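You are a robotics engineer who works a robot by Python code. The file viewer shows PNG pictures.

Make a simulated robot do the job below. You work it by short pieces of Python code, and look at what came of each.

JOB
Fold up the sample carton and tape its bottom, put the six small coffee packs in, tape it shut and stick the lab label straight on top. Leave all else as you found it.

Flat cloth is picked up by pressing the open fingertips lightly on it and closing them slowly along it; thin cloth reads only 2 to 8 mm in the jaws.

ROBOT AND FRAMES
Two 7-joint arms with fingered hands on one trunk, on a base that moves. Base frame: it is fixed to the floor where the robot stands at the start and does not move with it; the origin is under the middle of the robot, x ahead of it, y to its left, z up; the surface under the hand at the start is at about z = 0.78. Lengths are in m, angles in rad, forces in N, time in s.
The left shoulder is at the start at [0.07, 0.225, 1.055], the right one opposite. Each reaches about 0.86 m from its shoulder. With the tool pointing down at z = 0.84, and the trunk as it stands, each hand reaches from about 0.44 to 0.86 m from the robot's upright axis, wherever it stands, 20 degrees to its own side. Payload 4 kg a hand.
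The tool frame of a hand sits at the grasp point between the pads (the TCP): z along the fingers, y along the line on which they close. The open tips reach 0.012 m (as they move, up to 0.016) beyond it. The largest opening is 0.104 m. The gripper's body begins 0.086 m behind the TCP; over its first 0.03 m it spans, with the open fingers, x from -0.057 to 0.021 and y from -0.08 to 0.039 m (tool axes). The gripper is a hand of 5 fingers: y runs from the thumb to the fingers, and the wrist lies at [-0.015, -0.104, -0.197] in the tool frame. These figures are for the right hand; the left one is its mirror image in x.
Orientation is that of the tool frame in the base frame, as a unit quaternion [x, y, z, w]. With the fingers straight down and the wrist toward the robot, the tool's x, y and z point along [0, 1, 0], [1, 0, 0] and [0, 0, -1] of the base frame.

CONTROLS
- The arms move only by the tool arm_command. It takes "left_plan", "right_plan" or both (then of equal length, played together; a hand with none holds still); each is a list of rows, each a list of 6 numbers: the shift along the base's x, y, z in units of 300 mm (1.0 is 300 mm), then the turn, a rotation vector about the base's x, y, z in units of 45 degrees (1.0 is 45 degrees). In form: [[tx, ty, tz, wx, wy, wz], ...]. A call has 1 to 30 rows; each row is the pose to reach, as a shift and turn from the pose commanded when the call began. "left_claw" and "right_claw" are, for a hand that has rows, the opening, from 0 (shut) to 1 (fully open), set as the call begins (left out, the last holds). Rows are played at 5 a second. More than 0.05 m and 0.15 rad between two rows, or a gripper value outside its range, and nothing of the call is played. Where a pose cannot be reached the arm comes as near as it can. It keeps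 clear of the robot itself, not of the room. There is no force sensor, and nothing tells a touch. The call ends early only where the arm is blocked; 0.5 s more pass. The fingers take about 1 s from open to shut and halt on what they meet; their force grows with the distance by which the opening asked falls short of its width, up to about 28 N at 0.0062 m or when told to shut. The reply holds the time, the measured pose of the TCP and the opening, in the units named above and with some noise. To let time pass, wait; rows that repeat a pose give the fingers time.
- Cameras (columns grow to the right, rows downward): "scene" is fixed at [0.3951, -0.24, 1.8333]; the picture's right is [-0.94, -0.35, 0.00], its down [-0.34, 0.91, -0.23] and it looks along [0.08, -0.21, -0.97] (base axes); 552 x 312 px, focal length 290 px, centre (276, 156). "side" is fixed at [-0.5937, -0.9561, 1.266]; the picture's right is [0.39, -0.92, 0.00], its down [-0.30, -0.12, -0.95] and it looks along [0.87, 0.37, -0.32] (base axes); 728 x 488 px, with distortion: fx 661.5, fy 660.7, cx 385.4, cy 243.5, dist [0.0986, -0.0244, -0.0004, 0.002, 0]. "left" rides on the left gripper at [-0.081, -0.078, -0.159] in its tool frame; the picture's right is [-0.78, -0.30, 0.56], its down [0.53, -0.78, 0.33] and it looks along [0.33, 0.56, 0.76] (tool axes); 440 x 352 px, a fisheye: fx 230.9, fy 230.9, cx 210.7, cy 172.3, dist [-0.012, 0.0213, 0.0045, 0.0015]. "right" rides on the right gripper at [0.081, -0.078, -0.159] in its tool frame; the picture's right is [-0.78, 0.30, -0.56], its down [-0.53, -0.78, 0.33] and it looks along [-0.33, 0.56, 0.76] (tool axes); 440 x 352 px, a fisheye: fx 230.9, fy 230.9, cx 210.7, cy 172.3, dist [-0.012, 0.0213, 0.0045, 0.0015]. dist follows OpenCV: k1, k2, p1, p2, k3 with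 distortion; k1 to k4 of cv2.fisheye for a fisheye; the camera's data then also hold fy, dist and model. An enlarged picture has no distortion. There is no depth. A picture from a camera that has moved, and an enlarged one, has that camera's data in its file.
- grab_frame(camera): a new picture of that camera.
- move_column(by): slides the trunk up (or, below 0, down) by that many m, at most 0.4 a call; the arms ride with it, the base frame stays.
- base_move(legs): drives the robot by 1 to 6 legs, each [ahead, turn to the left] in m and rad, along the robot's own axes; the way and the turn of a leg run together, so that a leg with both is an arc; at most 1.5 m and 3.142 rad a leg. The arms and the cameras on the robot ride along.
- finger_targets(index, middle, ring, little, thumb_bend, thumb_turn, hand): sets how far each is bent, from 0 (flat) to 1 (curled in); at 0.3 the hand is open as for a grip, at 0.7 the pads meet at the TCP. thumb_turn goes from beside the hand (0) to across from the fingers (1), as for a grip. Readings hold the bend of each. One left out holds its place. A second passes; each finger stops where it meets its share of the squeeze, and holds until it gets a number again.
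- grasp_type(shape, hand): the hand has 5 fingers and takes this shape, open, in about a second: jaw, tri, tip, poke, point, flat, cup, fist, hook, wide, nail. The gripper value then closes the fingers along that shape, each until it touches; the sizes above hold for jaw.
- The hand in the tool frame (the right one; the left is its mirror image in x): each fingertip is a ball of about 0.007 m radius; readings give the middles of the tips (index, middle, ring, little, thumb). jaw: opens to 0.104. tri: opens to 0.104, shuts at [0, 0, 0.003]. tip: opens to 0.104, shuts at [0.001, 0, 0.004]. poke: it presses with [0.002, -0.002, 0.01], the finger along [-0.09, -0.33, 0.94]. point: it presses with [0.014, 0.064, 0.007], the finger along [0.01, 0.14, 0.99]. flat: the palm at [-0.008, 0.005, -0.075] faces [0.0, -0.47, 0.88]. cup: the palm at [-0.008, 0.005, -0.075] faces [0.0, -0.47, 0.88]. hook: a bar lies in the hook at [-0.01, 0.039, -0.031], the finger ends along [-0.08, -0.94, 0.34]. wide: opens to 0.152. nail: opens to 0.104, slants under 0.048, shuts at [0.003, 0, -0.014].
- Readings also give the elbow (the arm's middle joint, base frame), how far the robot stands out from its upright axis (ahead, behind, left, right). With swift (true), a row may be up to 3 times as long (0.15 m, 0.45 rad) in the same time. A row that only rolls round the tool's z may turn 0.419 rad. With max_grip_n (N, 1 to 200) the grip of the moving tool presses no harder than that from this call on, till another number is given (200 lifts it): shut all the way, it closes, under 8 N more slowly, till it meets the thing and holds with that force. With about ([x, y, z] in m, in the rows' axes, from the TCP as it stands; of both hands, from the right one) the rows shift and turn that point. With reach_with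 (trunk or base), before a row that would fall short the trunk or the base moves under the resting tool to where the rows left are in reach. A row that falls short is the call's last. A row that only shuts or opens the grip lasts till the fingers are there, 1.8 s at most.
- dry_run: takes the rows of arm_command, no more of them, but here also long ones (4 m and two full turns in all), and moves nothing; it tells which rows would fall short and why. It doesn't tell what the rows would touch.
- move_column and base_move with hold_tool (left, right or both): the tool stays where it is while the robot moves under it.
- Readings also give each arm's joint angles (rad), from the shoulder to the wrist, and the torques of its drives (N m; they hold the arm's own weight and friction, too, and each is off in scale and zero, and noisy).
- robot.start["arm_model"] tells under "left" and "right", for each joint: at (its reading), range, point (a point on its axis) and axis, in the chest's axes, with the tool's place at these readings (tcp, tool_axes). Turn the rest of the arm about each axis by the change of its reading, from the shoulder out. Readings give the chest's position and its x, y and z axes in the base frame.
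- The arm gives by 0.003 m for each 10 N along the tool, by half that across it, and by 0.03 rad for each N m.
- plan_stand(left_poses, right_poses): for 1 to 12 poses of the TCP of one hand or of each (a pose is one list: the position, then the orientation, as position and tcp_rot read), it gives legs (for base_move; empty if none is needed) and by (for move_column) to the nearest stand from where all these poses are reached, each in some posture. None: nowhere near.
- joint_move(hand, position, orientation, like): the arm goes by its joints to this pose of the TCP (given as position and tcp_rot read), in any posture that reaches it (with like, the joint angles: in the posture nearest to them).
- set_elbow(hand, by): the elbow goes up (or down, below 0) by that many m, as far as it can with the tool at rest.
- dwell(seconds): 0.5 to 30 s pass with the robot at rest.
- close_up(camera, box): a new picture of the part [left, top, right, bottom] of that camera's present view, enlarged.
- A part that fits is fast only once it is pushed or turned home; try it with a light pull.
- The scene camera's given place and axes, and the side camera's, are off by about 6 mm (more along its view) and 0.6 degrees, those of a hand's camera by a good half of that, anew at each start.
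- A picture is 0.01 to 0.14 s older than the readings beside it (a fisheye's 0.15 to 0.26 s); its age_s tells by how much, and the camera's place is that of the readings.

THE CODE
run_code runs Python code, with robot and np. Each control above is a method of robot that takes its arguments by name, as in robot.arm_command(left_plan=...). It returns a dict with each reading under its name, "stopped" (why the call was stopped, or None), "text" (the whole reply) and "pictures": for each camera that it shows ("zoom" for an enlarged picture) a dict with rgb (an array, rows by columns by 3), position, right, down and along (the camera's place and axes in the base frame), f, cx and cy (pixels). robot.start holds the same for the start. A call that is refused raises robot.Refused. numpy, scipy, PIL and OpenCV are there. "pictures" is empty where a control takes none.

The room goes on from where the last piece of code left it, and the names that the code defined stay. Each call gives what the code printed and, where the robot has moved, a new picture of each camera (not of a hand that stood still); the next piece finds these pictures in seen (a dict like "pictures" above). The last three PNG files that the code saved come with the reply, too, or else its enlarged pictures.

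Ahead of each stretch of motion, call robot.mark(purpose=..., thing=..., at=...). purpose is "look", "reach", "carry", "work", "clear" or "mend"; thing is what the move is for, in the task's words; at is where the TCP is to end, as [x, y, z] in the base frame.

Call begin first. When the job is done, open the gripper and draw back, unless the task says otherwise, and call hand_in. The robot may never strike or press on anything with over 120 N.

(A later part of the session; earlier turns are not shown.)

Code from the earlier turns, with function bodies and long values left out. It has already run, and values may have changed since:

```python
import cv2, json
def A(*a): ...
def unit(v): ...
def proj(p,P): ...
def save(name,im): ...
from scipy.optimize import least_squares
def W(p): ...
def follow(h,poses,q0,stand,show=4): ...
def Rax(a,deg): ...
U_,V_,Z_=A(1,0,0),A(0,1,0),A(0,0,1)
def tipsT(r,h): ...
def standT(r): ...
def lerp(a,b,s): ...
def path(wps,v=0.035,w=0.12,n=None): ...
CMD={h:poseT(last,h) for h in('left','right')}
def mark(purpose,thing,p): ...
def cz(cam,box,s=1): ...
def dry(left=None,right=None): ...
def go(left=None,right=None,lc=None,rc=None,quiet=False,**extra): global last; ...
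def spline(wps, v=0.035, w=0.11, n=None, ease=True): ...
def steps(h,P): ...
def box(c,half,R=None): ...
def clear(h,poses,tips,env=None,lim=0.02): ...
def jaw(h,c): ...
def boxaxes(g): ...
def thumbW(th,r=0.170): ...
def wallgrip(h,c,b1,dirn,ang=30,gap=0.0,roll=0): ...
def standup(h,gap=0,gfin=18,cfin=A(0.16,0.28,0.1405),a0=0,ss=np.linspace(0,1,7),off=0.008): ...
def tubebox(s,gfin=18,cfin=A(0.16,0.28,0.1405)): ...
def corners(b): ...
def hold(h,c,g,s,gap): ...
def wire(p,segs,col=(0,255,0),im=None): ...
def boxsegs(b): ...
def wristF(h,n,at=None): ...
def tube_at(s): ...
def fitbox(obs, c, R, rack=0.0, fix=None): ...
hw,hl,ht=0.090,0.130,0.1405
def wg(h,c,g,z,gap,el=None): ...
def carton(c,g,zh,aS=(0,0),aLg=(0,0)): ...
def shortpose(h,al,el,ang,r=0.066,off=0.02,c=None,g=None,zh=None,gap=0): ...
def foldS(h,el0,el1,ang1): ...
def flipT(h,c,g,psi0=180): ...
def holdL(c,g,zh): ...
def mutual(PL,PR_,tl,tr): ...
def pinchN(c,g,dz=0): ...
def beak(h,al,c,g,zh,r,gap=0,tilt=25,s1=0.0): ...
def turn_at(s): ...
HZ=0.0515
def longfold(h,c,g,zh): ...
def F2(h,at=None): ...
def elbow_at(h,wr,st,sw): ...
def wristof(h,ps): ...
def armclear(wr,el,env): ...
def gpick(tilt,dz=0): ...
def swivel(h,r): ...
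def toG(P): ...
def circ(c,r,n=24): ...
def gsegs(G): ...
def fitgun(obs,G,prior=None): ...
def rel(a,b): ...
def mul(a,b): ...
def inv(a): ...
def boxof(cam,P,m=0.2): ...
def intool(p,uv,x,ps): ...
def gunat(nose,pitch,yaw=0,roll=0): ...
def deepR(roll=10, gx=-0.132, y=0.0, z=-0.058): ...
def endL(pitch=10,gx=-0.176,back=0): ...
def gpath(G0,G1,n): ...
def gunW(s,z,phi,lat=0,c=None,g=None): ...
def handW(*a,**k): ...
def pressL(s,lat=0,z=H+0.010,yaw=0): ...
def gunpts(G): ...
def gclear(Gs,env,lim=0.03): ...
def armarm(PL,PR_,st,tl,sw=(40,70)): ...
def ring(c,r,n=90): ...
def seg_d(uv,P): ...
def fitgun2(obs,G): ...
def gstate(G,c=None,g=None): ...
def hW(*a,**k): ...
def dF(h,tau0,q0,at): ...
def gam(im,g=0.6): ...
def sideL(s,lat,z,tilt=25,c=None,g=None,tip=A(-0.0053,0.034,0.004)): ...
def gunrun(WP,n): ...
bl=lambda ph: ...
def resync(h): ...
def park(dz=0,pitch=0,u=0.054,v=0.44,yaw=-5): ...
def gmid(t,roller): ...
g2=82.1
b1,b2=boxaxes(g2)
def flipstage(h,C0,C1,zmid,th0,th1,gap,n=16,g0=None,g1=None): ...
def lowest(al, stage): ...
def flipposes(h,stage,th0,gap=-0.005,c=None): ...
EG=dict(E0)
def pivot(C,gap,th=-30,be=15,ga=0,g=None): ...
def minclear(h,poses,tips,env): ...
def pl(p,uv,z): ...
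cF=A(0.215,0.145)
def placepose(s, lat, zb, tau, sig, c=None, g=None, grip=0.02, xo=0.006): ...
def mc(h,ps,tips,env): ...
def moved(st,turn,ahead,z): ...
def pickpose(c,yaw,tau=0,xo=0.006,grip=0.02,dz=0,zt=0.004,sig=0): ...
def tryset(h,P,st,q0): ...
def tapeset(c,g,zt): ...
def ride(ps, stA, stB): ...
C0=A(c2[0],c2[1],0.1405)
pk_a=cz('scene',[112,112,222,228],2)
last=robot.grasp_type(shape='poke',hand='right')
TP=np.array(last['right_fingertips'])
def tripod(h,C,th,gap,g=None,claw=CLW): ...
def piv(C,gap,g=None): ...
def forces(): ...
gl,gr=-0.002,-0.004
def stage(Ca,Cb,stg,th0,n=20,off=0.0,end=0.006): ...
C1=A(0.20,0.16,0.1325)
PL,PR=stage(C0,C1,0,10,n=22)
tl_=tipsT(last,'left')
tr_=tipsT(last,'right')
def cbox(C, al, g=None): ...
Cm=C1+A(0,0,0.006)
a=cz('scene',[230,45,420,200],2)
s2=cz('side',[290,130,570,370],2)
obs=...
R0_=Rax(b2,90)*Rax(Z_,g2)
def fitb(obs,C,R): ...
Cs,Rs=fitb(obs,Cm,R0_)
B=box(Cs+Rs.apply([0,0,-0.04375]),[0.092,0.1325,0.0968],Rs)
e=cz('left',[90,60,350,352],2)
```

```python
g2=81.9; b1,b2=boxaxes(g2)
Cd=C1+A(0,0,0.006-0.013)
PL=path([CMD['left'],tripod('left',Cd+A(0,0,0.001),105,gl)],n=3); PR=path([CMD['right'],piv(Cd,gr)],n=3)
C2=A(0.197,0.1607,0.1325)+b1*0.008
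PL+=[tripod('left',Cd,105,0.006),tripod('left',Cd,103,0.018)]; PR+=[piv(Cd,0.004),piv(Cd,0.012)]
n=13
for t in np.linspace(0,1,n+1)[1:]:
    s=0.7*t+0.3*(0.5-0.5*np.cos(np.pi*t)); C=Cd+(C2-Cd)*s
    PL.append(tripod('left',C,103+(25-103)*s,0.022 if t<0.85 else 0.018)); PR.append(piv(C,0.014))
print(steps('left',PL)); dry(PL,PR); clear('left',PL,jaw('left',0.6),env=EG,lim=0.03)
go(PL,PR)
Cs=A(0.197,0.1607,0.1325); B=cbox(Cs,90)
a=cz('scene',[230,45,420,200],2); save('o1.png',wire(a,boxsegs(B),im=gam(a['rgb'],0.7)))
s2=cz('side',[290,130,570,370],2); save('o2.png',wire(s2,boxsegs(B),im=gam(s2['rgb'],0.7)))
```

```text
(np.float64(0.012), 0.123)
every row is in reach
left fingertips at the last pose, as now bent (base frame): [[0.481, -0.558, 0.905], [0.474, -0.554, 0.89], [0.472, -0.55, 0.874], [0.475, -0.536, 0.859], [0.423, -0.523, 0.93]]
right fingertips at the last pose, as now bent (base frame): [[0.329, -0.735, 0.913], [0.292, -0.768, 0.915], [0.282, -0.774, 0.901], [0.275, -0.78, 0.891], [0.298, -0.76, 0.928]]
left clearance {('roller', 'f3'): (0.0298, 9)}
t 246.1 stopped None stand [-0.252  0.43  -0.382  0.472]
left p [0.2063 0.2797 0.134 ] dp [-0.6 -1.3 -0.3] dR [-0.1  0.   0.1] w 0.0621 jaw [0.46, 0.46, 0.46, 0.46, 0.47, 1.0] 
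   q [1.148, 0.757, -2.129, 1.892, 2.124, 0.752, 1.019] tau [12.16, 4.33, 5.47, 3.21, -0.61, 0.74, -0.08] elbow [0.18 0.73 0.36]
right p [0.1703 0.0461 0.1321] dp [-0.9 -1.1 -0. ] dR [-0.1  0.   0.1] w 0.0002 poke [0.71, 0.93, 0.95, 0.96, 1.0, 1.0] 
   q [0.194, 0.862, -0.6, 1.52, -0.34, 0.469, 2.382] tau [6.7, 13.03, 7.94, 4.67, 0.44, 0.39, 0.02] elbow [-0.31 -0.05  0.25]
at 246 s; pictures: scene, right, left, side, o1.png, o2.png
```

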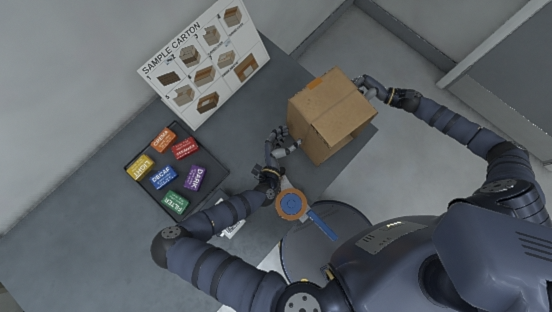

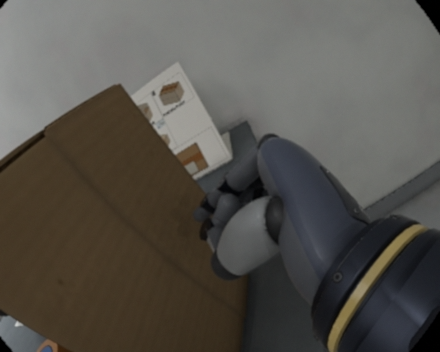

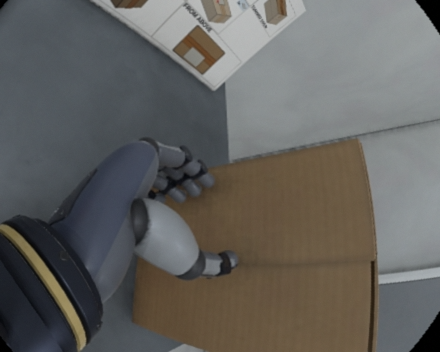

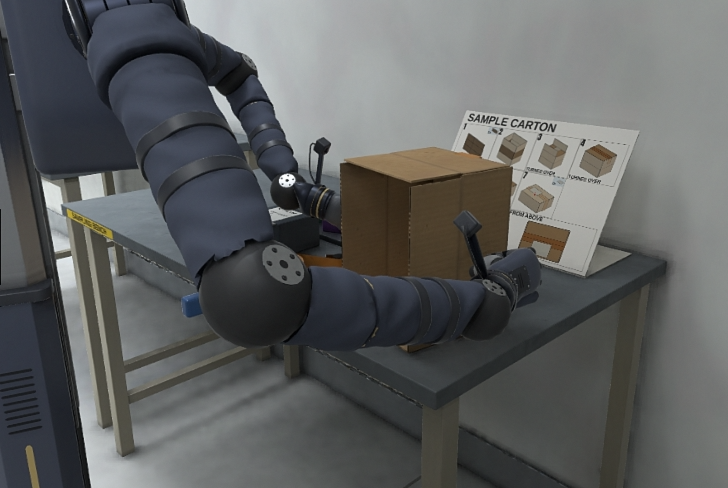

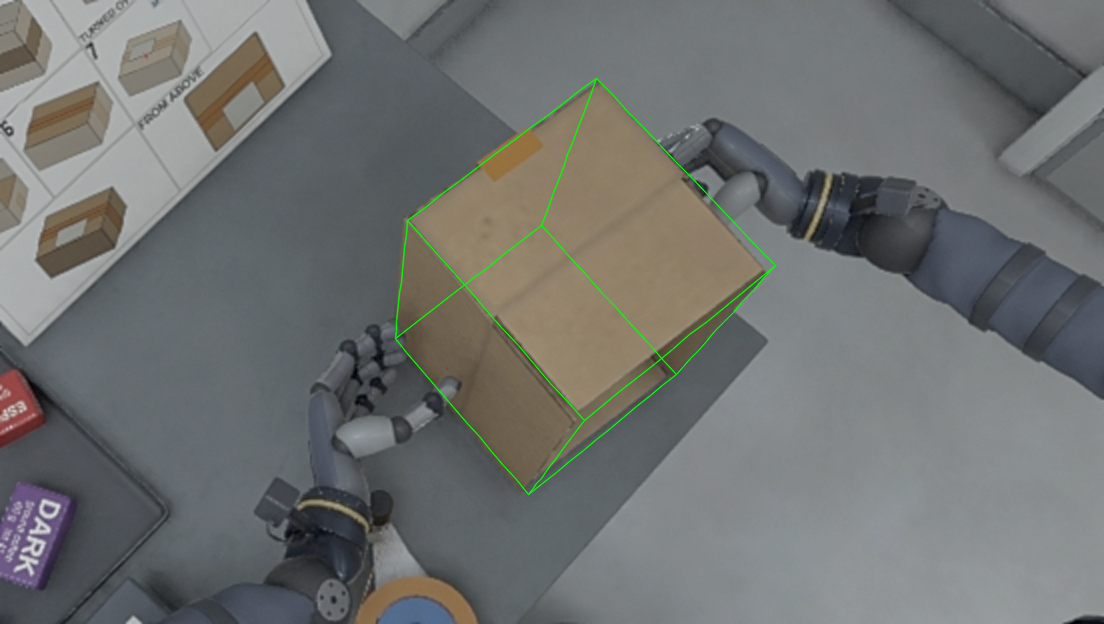

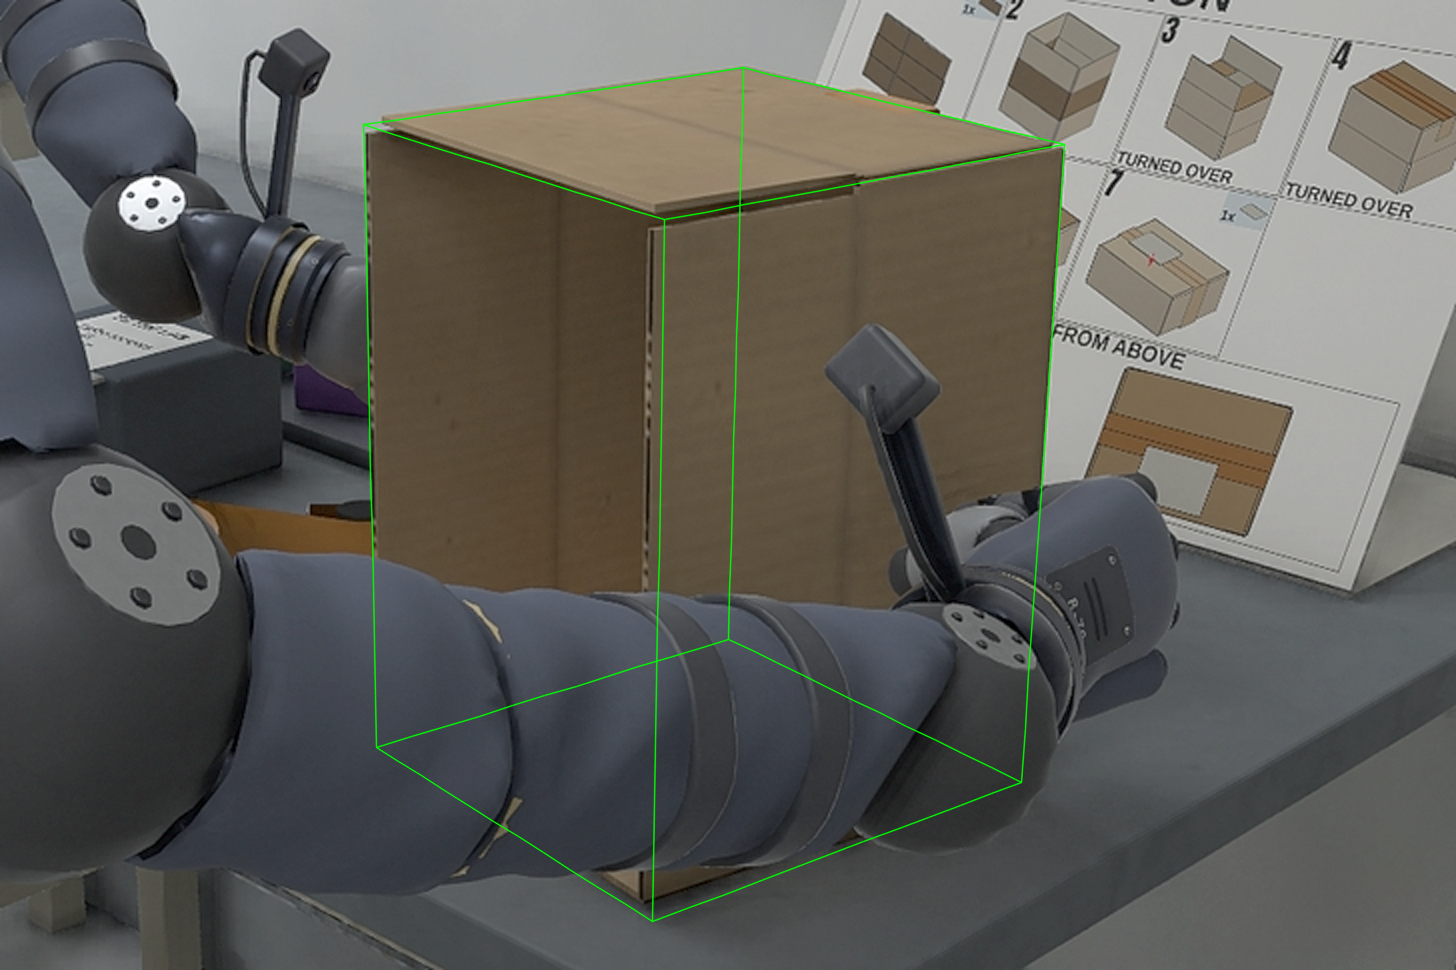

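```python
def stage2(Ca,Cb,th0,n=20,off=0.008,end=0.008,over=4):
    L,Rr=[],[]
    for t in np.linspace(0,1,n+1)[1:]:
        x=np.clip((t-0.08)/0.88,0,1); s=0.5*x+0.5*(0.5-0.5*np.cos(np.pi*x)); al=90*s
        cl=min(0.014*t/0.1,0.014+0.006*s,end+(0.02-end)*(1-t)/0.15); sp=min(1,s*1.25)
        C=A(Ca[0]+(Cb[0]-Ca[0])*sp,Ca[1]+(Cb[1]-Ca[1])*sp,lowest(al,1)+cl+off*np.sin(np.radians(al)))
        L.append(tripod('left',C,th0+al+over*s,gl)); Rr.append(piv(C,gr))
    return L,Rr
gl,gr=-0.0022,-0.0042
GL=[tripod('left',C2,25,x) for x in(0.009,0.002,gl,gl)]; GR=[piv(C2,x) for x in(0.007,0.0,gr,gr)]
C3=A(0.216,0.145,0.0535+0.008)
PL,PR=stage2(C2,C3,25); print(steps('left',GL+PL),steps('right',GR+PR)); dry(GL+PL,GR+PR)
clear('left',PL,jaw('left',0.6),env=EG); clear('right',PR,TP,env=EG)
follow('left',PL,last['left_joint angles'],standT(last),show=4);
```

```text
(np.float64(0.0119), 0.12) (np.float64(0.0118), 0.0)
every row is in reach
left fingertips at the last pose, as now bent (base frame): [[0.448, -0.577, 0.812], [0.435, -0.57, 0.821], [0.424, -0.56, 0.827], [0.418, -0.541, 0.833], [0.476, -0.593, 0.883]]
right fingertips at the last pose, as now bent (base frame): [[0.362, -0.748, 0.849], [0.32, -0.778, 0.851], [0.31, -0.784, 0.838], [0.303, -0.79, 0.827], [0.326, -0.77, 0.864]]
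left clearance {('table', 'f0'): (0.0161, 19), ('table', 'f1'): (0.019, 19)}
right clearance {}
left 0 err 0.0001 [ 1.09  0.74 -2.02  1.89  2.2   0.71  0.91] mrg 0.54 elbow [0.18 0.72 0.35] wrist [0.13 0.47 0.17]
left 4 err 0.0000 [ 1.11  0.79 -1.91  1.96  2.53  0.53  0.81] mrg 0.34 elbow [0.18 0.74 0.36] wrist [0.15 0.47 0.21]
left 8 err 0.0000 [ 1.45  0.71 -2.19  1.93  2.73  0.31  1.22] mrg 0.13 elbow [0.21 0.71 0.43] wrist [0.19 0.46 0.25]
left 12 err 0.0001 [ 1.38  0.69 -2.07  1.72  2.36 -0.16  1.96] mrg 0.50 elbow [0.21 0.7  0.41] wrist [0.24 0.44 0.24]
left 16 err 0.0001 [ 1.01  0.66 -1.58  1.45  2.24 -0.66  2.15] mrg 0.62 elbow [0.18 0.7  0.33] wrist [0.28 0.44 0.2 ]
left 19 err 0.0000 [ 0.85  0.59 -1.38  1.3   2.18 -0.85  2.17] mrg 0.68 elbow [0.16 0.69 0.29] wrist [0.3  0.43 0.17]
at 246 s; pictures: scene, side
```

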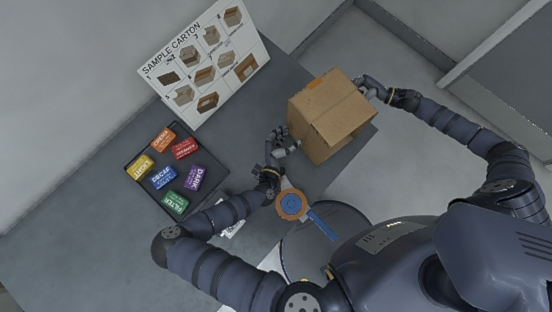

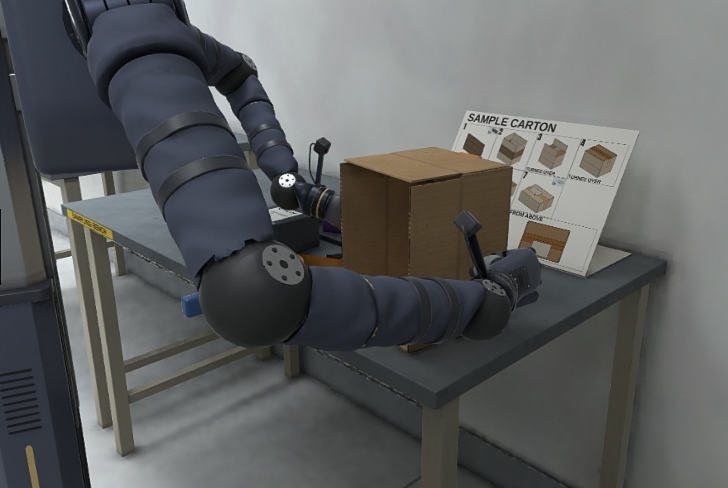

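```python
mark('work','sample carton',PL[-1][0])
go(GL+PL,GR+PR)
Cs=A(0.216,0.145,0.0535+0.008); B=cbox(Cs,180)
a=cz('scene',[230,45,420,200],2); save('o1.png',wire(a,boxsegs(B),im=gam(a['rgb'],0.7)))
s2=cz('side',[310,160,590,370],2); save('o2.png',wire(s2,boxsegs(B),im=gam(s2['rgb'],0.7)))
e=cz('left',[60,40,380,352],2); save('o3.png',wire(e,boxsegs(B),im=gam(e['rgb'],0.6)))
```

```text
t 251.3 stopped None stand [-0.252  0.43  -0.382  0.47 ]
left p [0.2342 0.2473 0.0688] dp [2.3 3.2 0.8] dR [-0.4 -0.1  0.5] w 0.0632 jaw [0.46, 0.46, 0.46, 0.46, 0.46, 1.0] 
   q [1.072, 0.602, -1.756, 1.314, 2.581, -0.698, 1.962] tau [15.35, -0.95, 6.98, 4.16, 0.84, -0.21, -0.15] elbow [0.19 0.68 0.33]
right p [0.2004 0.0413 0.067 ] dp [-0.3 -7.  -1.6] dR [-0.3  0.3 -0.3] w 0.0002 poke [0.7, 0.93, 0.95, 0.96, 1.0, 1.0] 
   q [0.281, 0.681, -0.632, 1.21, -0.379, 0.607, 2.292] tau [8.47, 2.25, 3.05, 9.28, 0.35, 1.62, 0.02] elbow [-0.26 -0.02  0.22]
at 252 s; pictures: scene, right, left, side, o1.png, o2.png, o3.png
```

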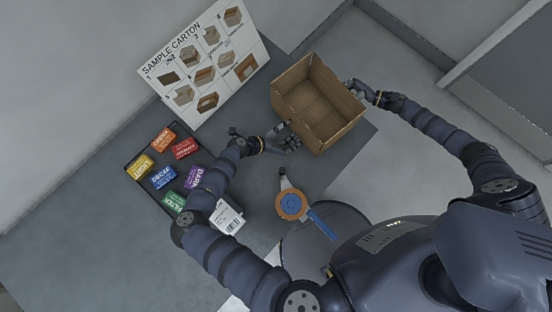

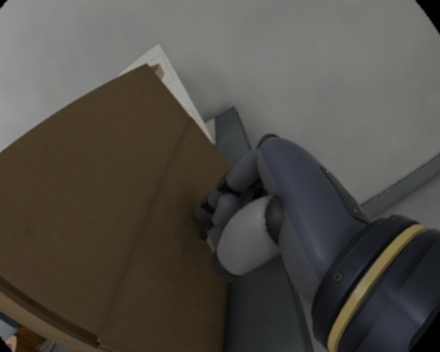

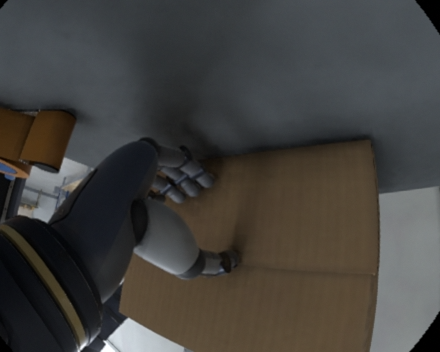

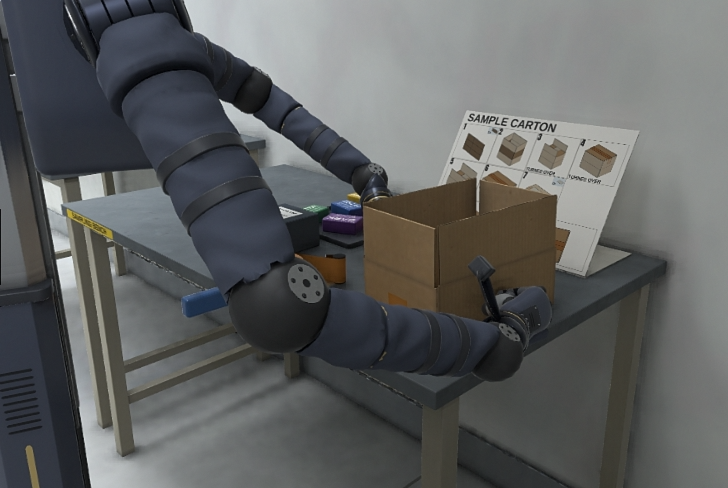

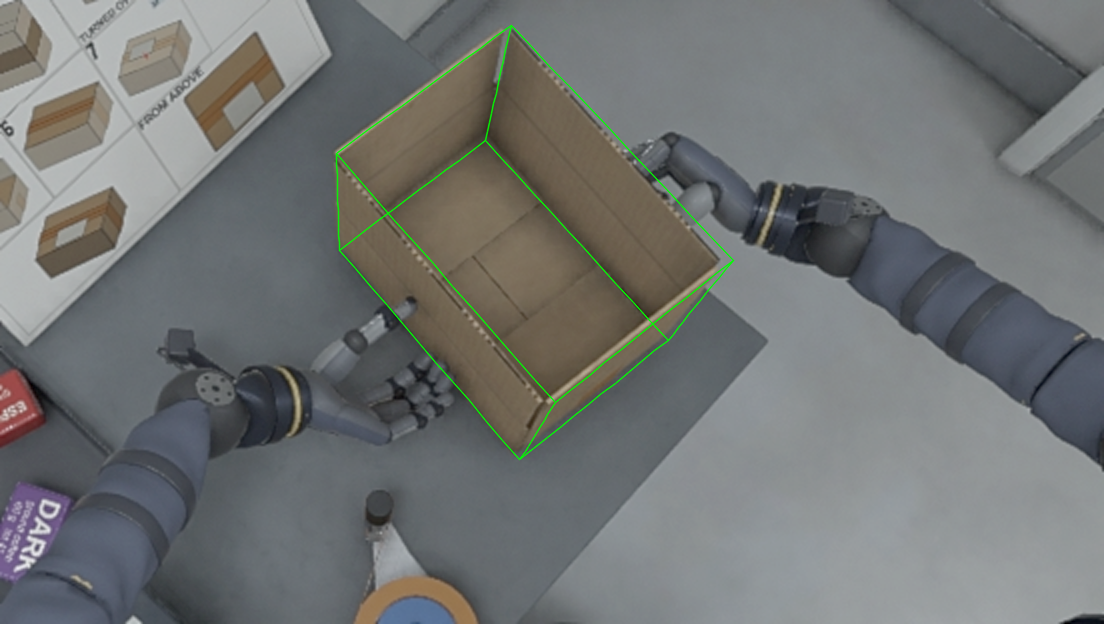

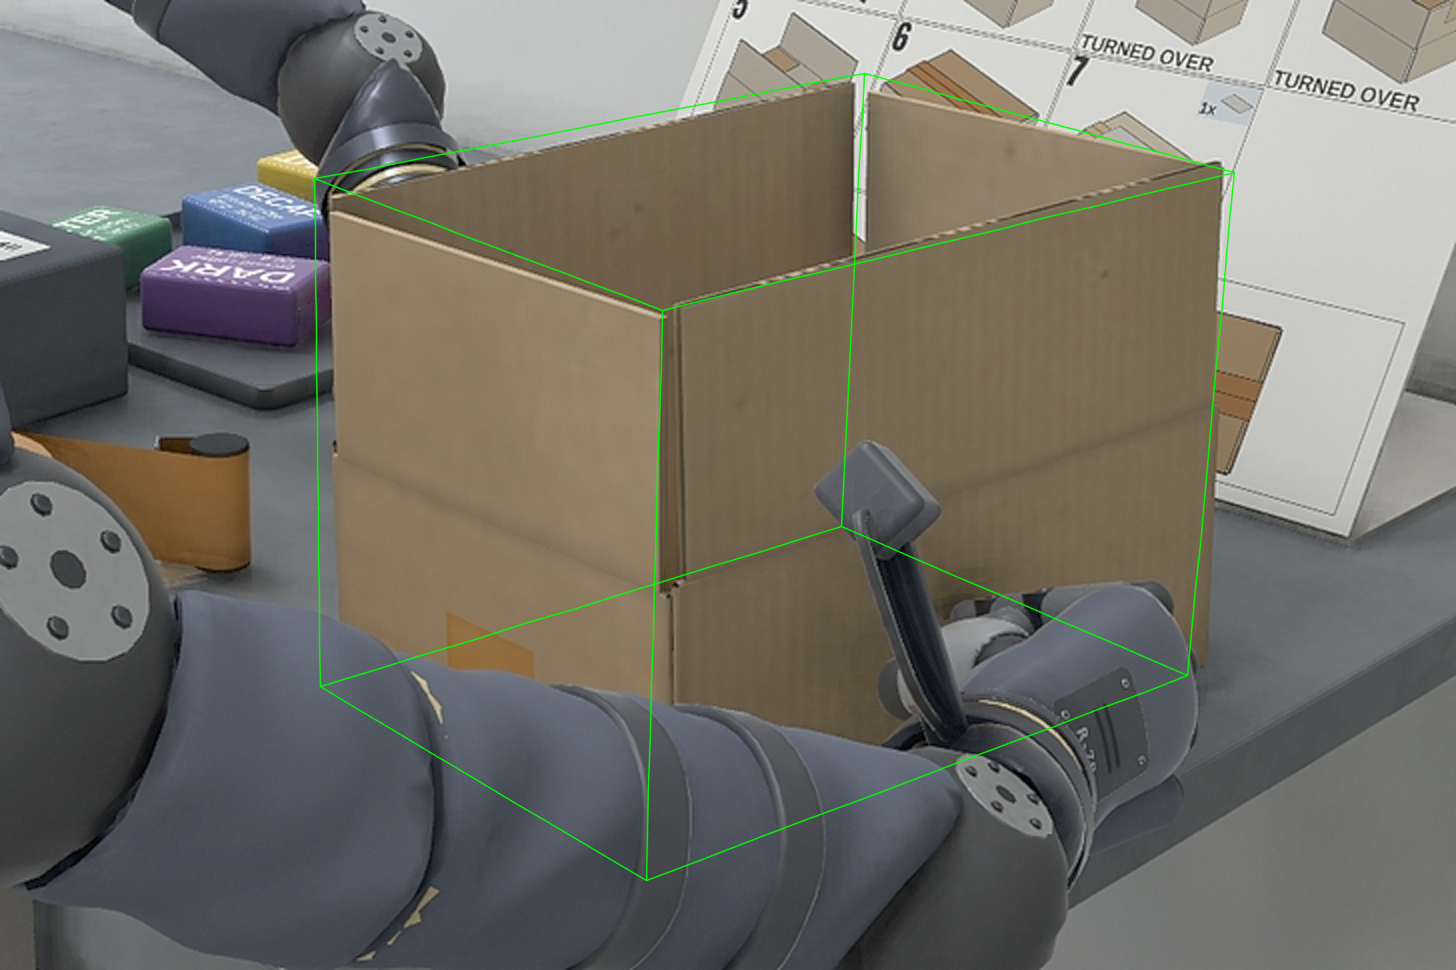

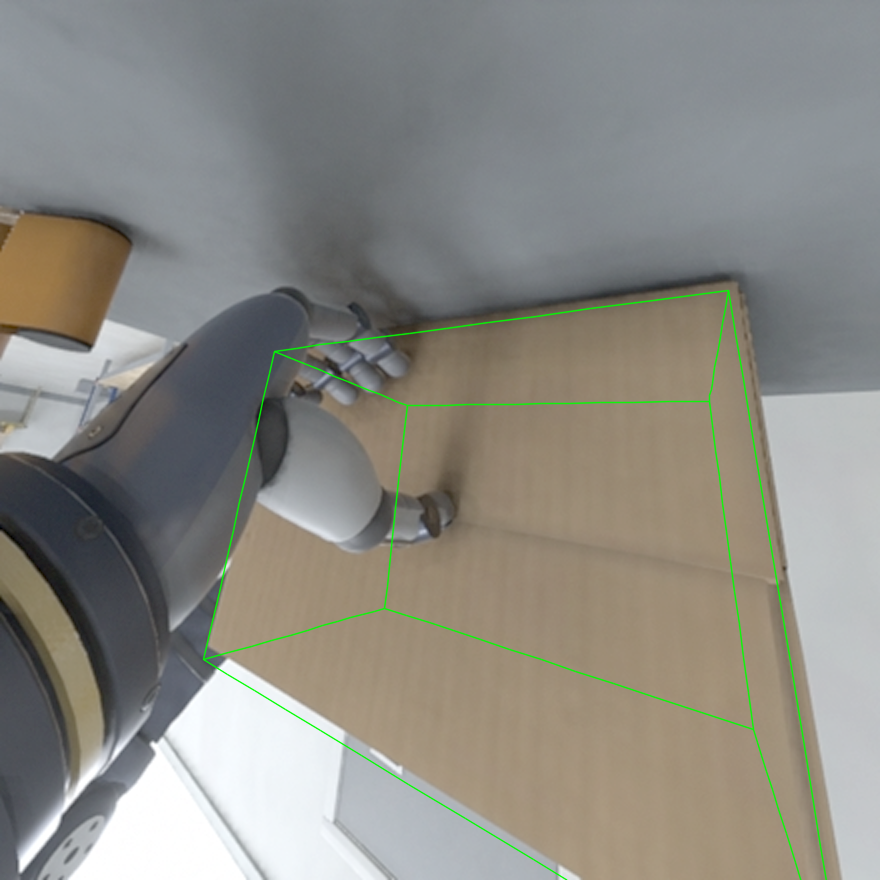

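```python
from scipy.spatial import ConvexHull
def rbox(L=0.085,Wd=0.05,Hh=0.03,r=0.004):
    D=np.array([unit(A(i,j,k)) for i in(0,0.5,1) for j in(0,0.5,1) for k in(0,0.5,1) if i+j+k>0])
    return np.vstack([(A(L/2-r,Wd/2-r,Hh/2-r)+D*r)*A(i,j,k) for i in(-1,1) for j in(-1,1) for k in(-1,1)])
HUE={'CREMA':(5,18),'LIGHT':(19,35),'FILTER':(60,90),'DECAF':(100,120),'DARK':(125,155),'ESP':(168,184)}
def pmask(p,nm,smin=90):
    h=cv2.cvtColor(p['rgb'],cv2.COLOR_RGB2HSV).astype(int); lo,hi=HUE[nm]; hh=np.where(h[...,0]<5,h[...,0]+180,h[...,0]) if hi>180 else h[...,0]
    m=((hh>=lo)&(hh<=hi)&(h[...,1]>smin)&(h[...,2]>35)).astype(np.uint8); m=cv2.morphologyEx(m,cv2.MORPH_OPEN,np.ones((3,3),np.uint8)); return cv2.morphologyEx(m,cv2.MORPH_CLOSE,np.ones((9,9),np.uint8))
def pcont(p,nm,near,smin=90):
    cs=[c[:,0].astype(float) for c in cv2.findContours(pmask(p,nm,smin),cv2.RETR_EXTERNAL,cv2.CHAIN_APPROX_NONE)[0] if len(c)>80]
    return min(cs,key=lambda c:np.linalg.norm(c.mean(0)-near))
def hulld(C,uv):
    E=ConvexHull(uv).equations; return (C@E[:,:2].T+E[:,2]).max(1)
def fitpack(pcs,c,yaw,z=0.019,free=False):
    def res(x):
        K=rbox(0.085+x[3],0.05+x[4]); P=W(A(x[0],x[1],z+x[5])+Rax(Z_,np.degrees(x[2])).apply(K)); o=[]
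        for p,C in pcs: o+=list(hulld(C[::3],proj(p,P))*((P.mean(0)-p['position'])@p['along'])/p['f']/0.001)
        return np.r_[o,x[3:5]/(0.003 if free else 1e-5),x[5]/(0.003 if len(pcs)>1 else 1e-5)]
    s=least_squares(res,[c[0],c[1],np.radians(yaw),0,0,0],loss='cauchy',x_scale=0.01); x=s.x
    return A(x[0],x[1],z+x[5]),np.degrees(x[2]),x[3:5],np.median(np.abs(s.fun[:-3]))
PK={}
im=gam(pk_a['rgb'],0.7)
for nm,c,yw in(('CREMA',(0.557,0.591),95),('ESP',(0.478,0.558),73),('LIGHT',(0.543,0.716),90),('DECAF',(0.46,0.685),80),('DARK',(0.375,0.61),-60),('FILTER',(0.36,0.718),10)):
    C=pcont(pk_a,nm,proj(pk_a,W(A(c[0],c[1],0.02)))[0],80); o=fitpack([(pk_a,C)],c,yw,free=True); PK[nm]=o[:2]; print(nm,o)
    im=wire(pk_a,boxsegs(box(o[0],[0.0425,0.025,0.015],Rax(Z_,o[1]))),im=im)
save('o1.png',im)
for uv in((320,300),(597,45),(890,320),(615,603)): print(pl(pk_a,uv,0.008))
```

```text
CREMA (array([0.558, 0.591, 0.019]), np.float64(94.8089914072921), array([0.0016, 0.0038]), np.float64(0.2794844438820327))
ESP (array([0.4788, 0.5591, 0.019 ]), np.float64(72.87078439948397), array([0.0005, 0.0029]), np.float64(0.23288541563133047))
LIGHT (array([0.5431, 0.717 , 0.019 ]), np.float64(91.74094840649303), array([0.0007, 0.0035]), np.float64(0.26522501563753753))
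DECAF (array([0.4553, 0.6843, 0.019 ]), np.float64(81.7579067575604), array([0.001 , 0.0041]), np.float64(0.2677187388173269))
DARK (array([0.3714, 0.6091, 0.019 ]), np.float64(-65.84700918709962), array([-0.0005,  0.0002]), np.float64(0.4296653864606015))
FILTER (array([0.359 , 0.7151, 0.019 ]), np.float64(10.382153613780483), array([-0.003 , -0.0007]), np.float64(0.334763532496819))
[0.5949 0.7625 0.008 ]
[0.5936 0.509  0.008 ]
[0.3008 0.507  0.008 ]
[0.299  0.7616 0.008 ]
at 252 s; pictures: o1.png
```

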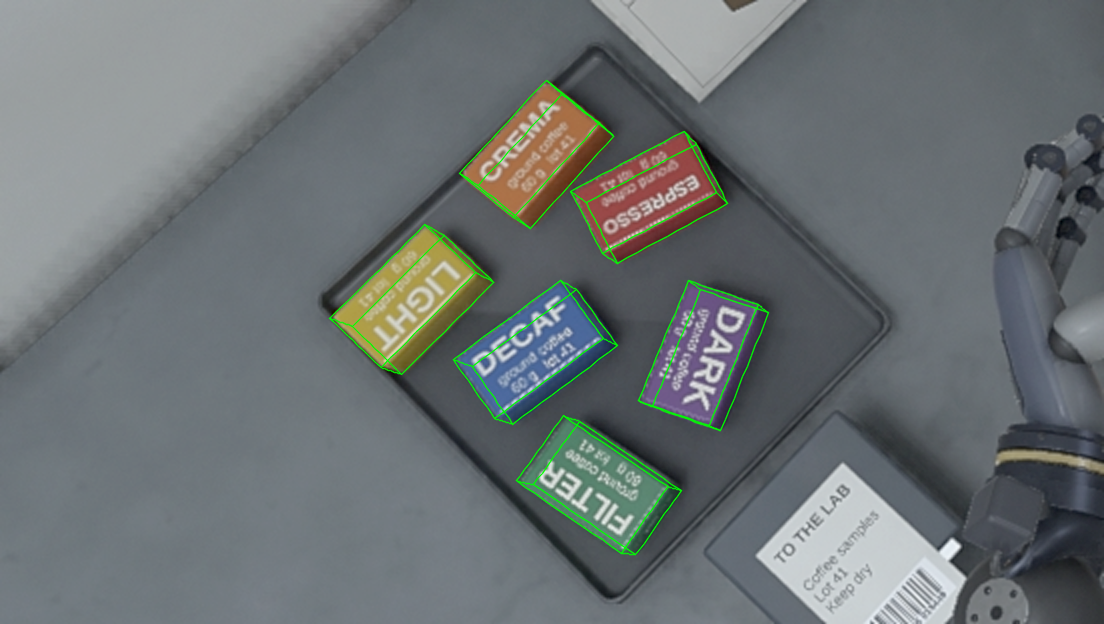

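```python
GY={'CREMA':4.8,'ESP':-17.1,'LIGHT':1.7,'DECAF':-8.2,'DARK':24.2,'FILTER':-79.6}
def packenv(skip=()): return {k:box(v[0],[0.0425,0.026,0.015],Rax(Z_,v[1])) for k,v in PK.items() if k not in skip}
def pickp(nm,xo,sig,dz=0,tau=-5,grip=0.0195): return pickpose(PK[nm][0],GY[nm],tau,xo,grip,dz,0.004,sig)
Cd=C3+A(0,0,0.001)
PL=[tripod('left',C3+A(0,0,0.004),119,gl),tripod('left',Cd,119,gl),tripod('left',Cd,119,0.006),tripod('left',Cd+A(0,0,0.008),119,0.018)]
PR=[piv(C3+A(0,0,0.005),gr),piv(Cd+A(0,0,0.001),gr),piv(Cd+A(0,0,0.001),0.005),piv(Cd+A(0,0,0.006),0.02),piv(Cd+A(0,0,0.015),0.036),piv(Cd+A(0,0,0.022),0.046),piv(Cd+A(0,0,0.025),0.05)]
top=pickp('DARK',0.006,5,0.06); p0=PL[-1]
P2=spline([p0,(A(0.27,0.335,0.115),lerp(p0,top,0.25)[1]),(A(0.33,0.48,0.135),lerp(p0,top,0.65)[1]),top],v=0.045,w=0.125)
print(len(P2),steps('left',PL+P2)); EC=dict(EG); EC.update(packenv()); EC.update(carton(cF,g2,0.105))
clear('left',PL[3:]+P2,jaw('left',0.6),env=EC,lim=0.025); dry(PL+P2,PR)
q,w_,out=follow('left',PL+P2,last['left_joint angles'],standT(last),show=4); print(min(armclear(o[2][5],o[2][3],EC) for o in out))
```

```text
19 (np.float64(0.0265), 0.128)
left clearance {('table', 'f0'): (0.0176, 0), ('table', 'f1'): (0.0205, 0), ('roller', 'f3'): (0.0249, 0), ('wallF', 'f0'): (0.0189, 0), ('wallF', 'f1'): (0.0183, 0), ('wallF', 'f2'): (0.0217, 0), ('wallF', 'thumb'): (0.0193, 0), ('flapF', 'thumb'): (0.0194, 0)}
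every row is in reach
left fingertips at the last pose, as now bent (base frame): [[0.767, -0.307, 0.862], [0.767, -0.29, 0.861], [0.767, -0.274, 0.862], [0.77, -0.256, 0.873], [0.69, -0.303, 0.869]]
right fingertips at the last pose, as now bent (base frame): [[0.337, -0.797, 0.868], [0.293, -0.825, 0.87], [0.282, -0.831, 0.856], [0.275, -0.837, 0.846], [0.299, -0.817, 0.883]]
left 0 err 0.0002 [ 1.    0.59 -1.63  1.29  2.44 -0.75  2.04] mrg 0.42 elbow [0.18 0.68 0.31] wrist [0.3  0.43 0.16]
left 4 err 0.0000 [ 0.88  0.66 -1.38  1.36  2.14 -0.89  2.18] mrg 0.72 elbow [0.16 0.71 0.3 ] wrist [0.31 0.46 0.19]
left 8 err 0.0000 [ 1.02  0.76 -1.37  1.47  1.87 -1.1   2.23] mrg 0.78 elbow [0.18 0.73 0.34] wrist [0.33 0.47 0.27]
left 12 err 0.0000 [ 1.17  0.88 -1.41  1.57  1.59 -1.29  2.08] mrg 0.71 elbow [0.18 0.76 0.38] wrist [0.34 0.5  0.33]
left 16 err 0.0000 [ 1.23  1.03 -1.47  1.72  1.24 -1.34  1.88] mrg 0.66 elbow [0.16 0.8  0.41] wrist [0.32 0.54 0.35]
left 20 err 0.0000 [ 1.14  1.15 -1.51  1.81  0.84 -1.23  1.76] mrg 0.70 elbow [0.14 0.83 0.41] wrist [0.29 0.58 0.32]
left 22 err 0.0000 [ 1.06  1.18 -1.5   1.82  0.67 -1.17  1.74] mrg 0.69 elbow [0.12 0.84 0.4 ] wrist [0.28 0.6  0.29]
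(0.094, 'disp')
at 252 s; pictures: scene, side
```

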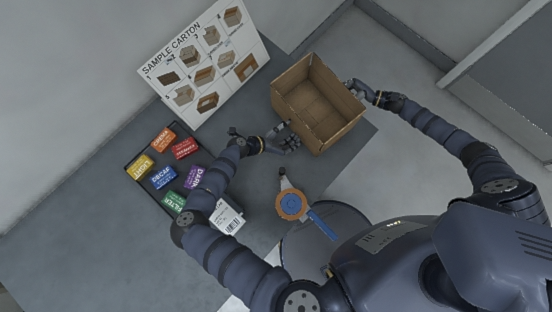

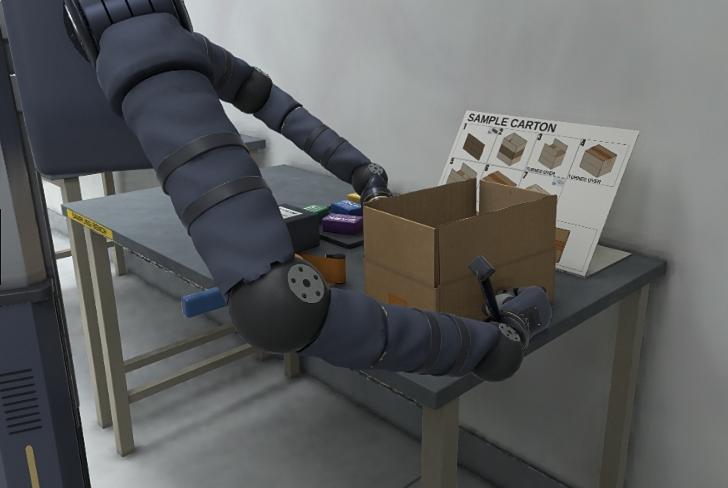

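```python
go(PL[:2],PR[:2],quiet=True)
mark('reach','coffee pack DARK',pickp('DARK',0.006,5)[0])
go(PL[2:]+P2,PR[2:],lc=0.64)
Cs=A(0.216,0.145,0.0535); B=cbox(Cs,180)
a=cz('scene',[255,40,385,170],2); save('o1.png',wire(a,boxsegs(B),im=gam(a['rgb'],0.7)))
s2=cz('side',[340,165,580,365],2); save('o2.png',wire(s2,boxsegs(B),im=gam(s2['rgb'],0.7)))
e=cz('left',[120,90,360,330],2); im=gam(e['rgb'],0.7)
for k,b in packenv().items(): im=wire(e,boxsegs(b),im=im)
save('o3.png',im)
```

```text
t 257.6 stopped None stand [-0.252  0.431 -0.382  0.466]
left p [0.3716 0.6039 0.0866] dp [-2.4 -0.2 -1.4] dR [-0.1  0.3 -0.1] w 0.0666 jaw [0.44, 0.44, 0.45, 0.45, 0.45, 0.99] 
   q [1.569, 1.136, -2.136, 1.829, 0.75, -1.028, 1.915] tau [12.4, 2.53, 6.37, 0.45, -0.59, 0.04, 0.0] elbow [0.15 0.83 0.46]
right p [ 0.1932 -0.0057  0.087 ] dp [ 0.2 -0.4 -0.1] dR [-0.  -0.1  0.1] w 0.0002 poke [0.71, 0.93, 0.95, 0.96, 1.0, 1.0] 
   q [0.332, 0.749, -0.618, 1.154, -0.38, 0.703, 2.365] tau [8.18, 12.84, 7.24, 4.44, 0.63, 0.37, 0.0] elbow [-0.26 -0.04  0.23]
at 258 s; pictures: scene, right, left, side, o1.png, o2.png, o3.png
```

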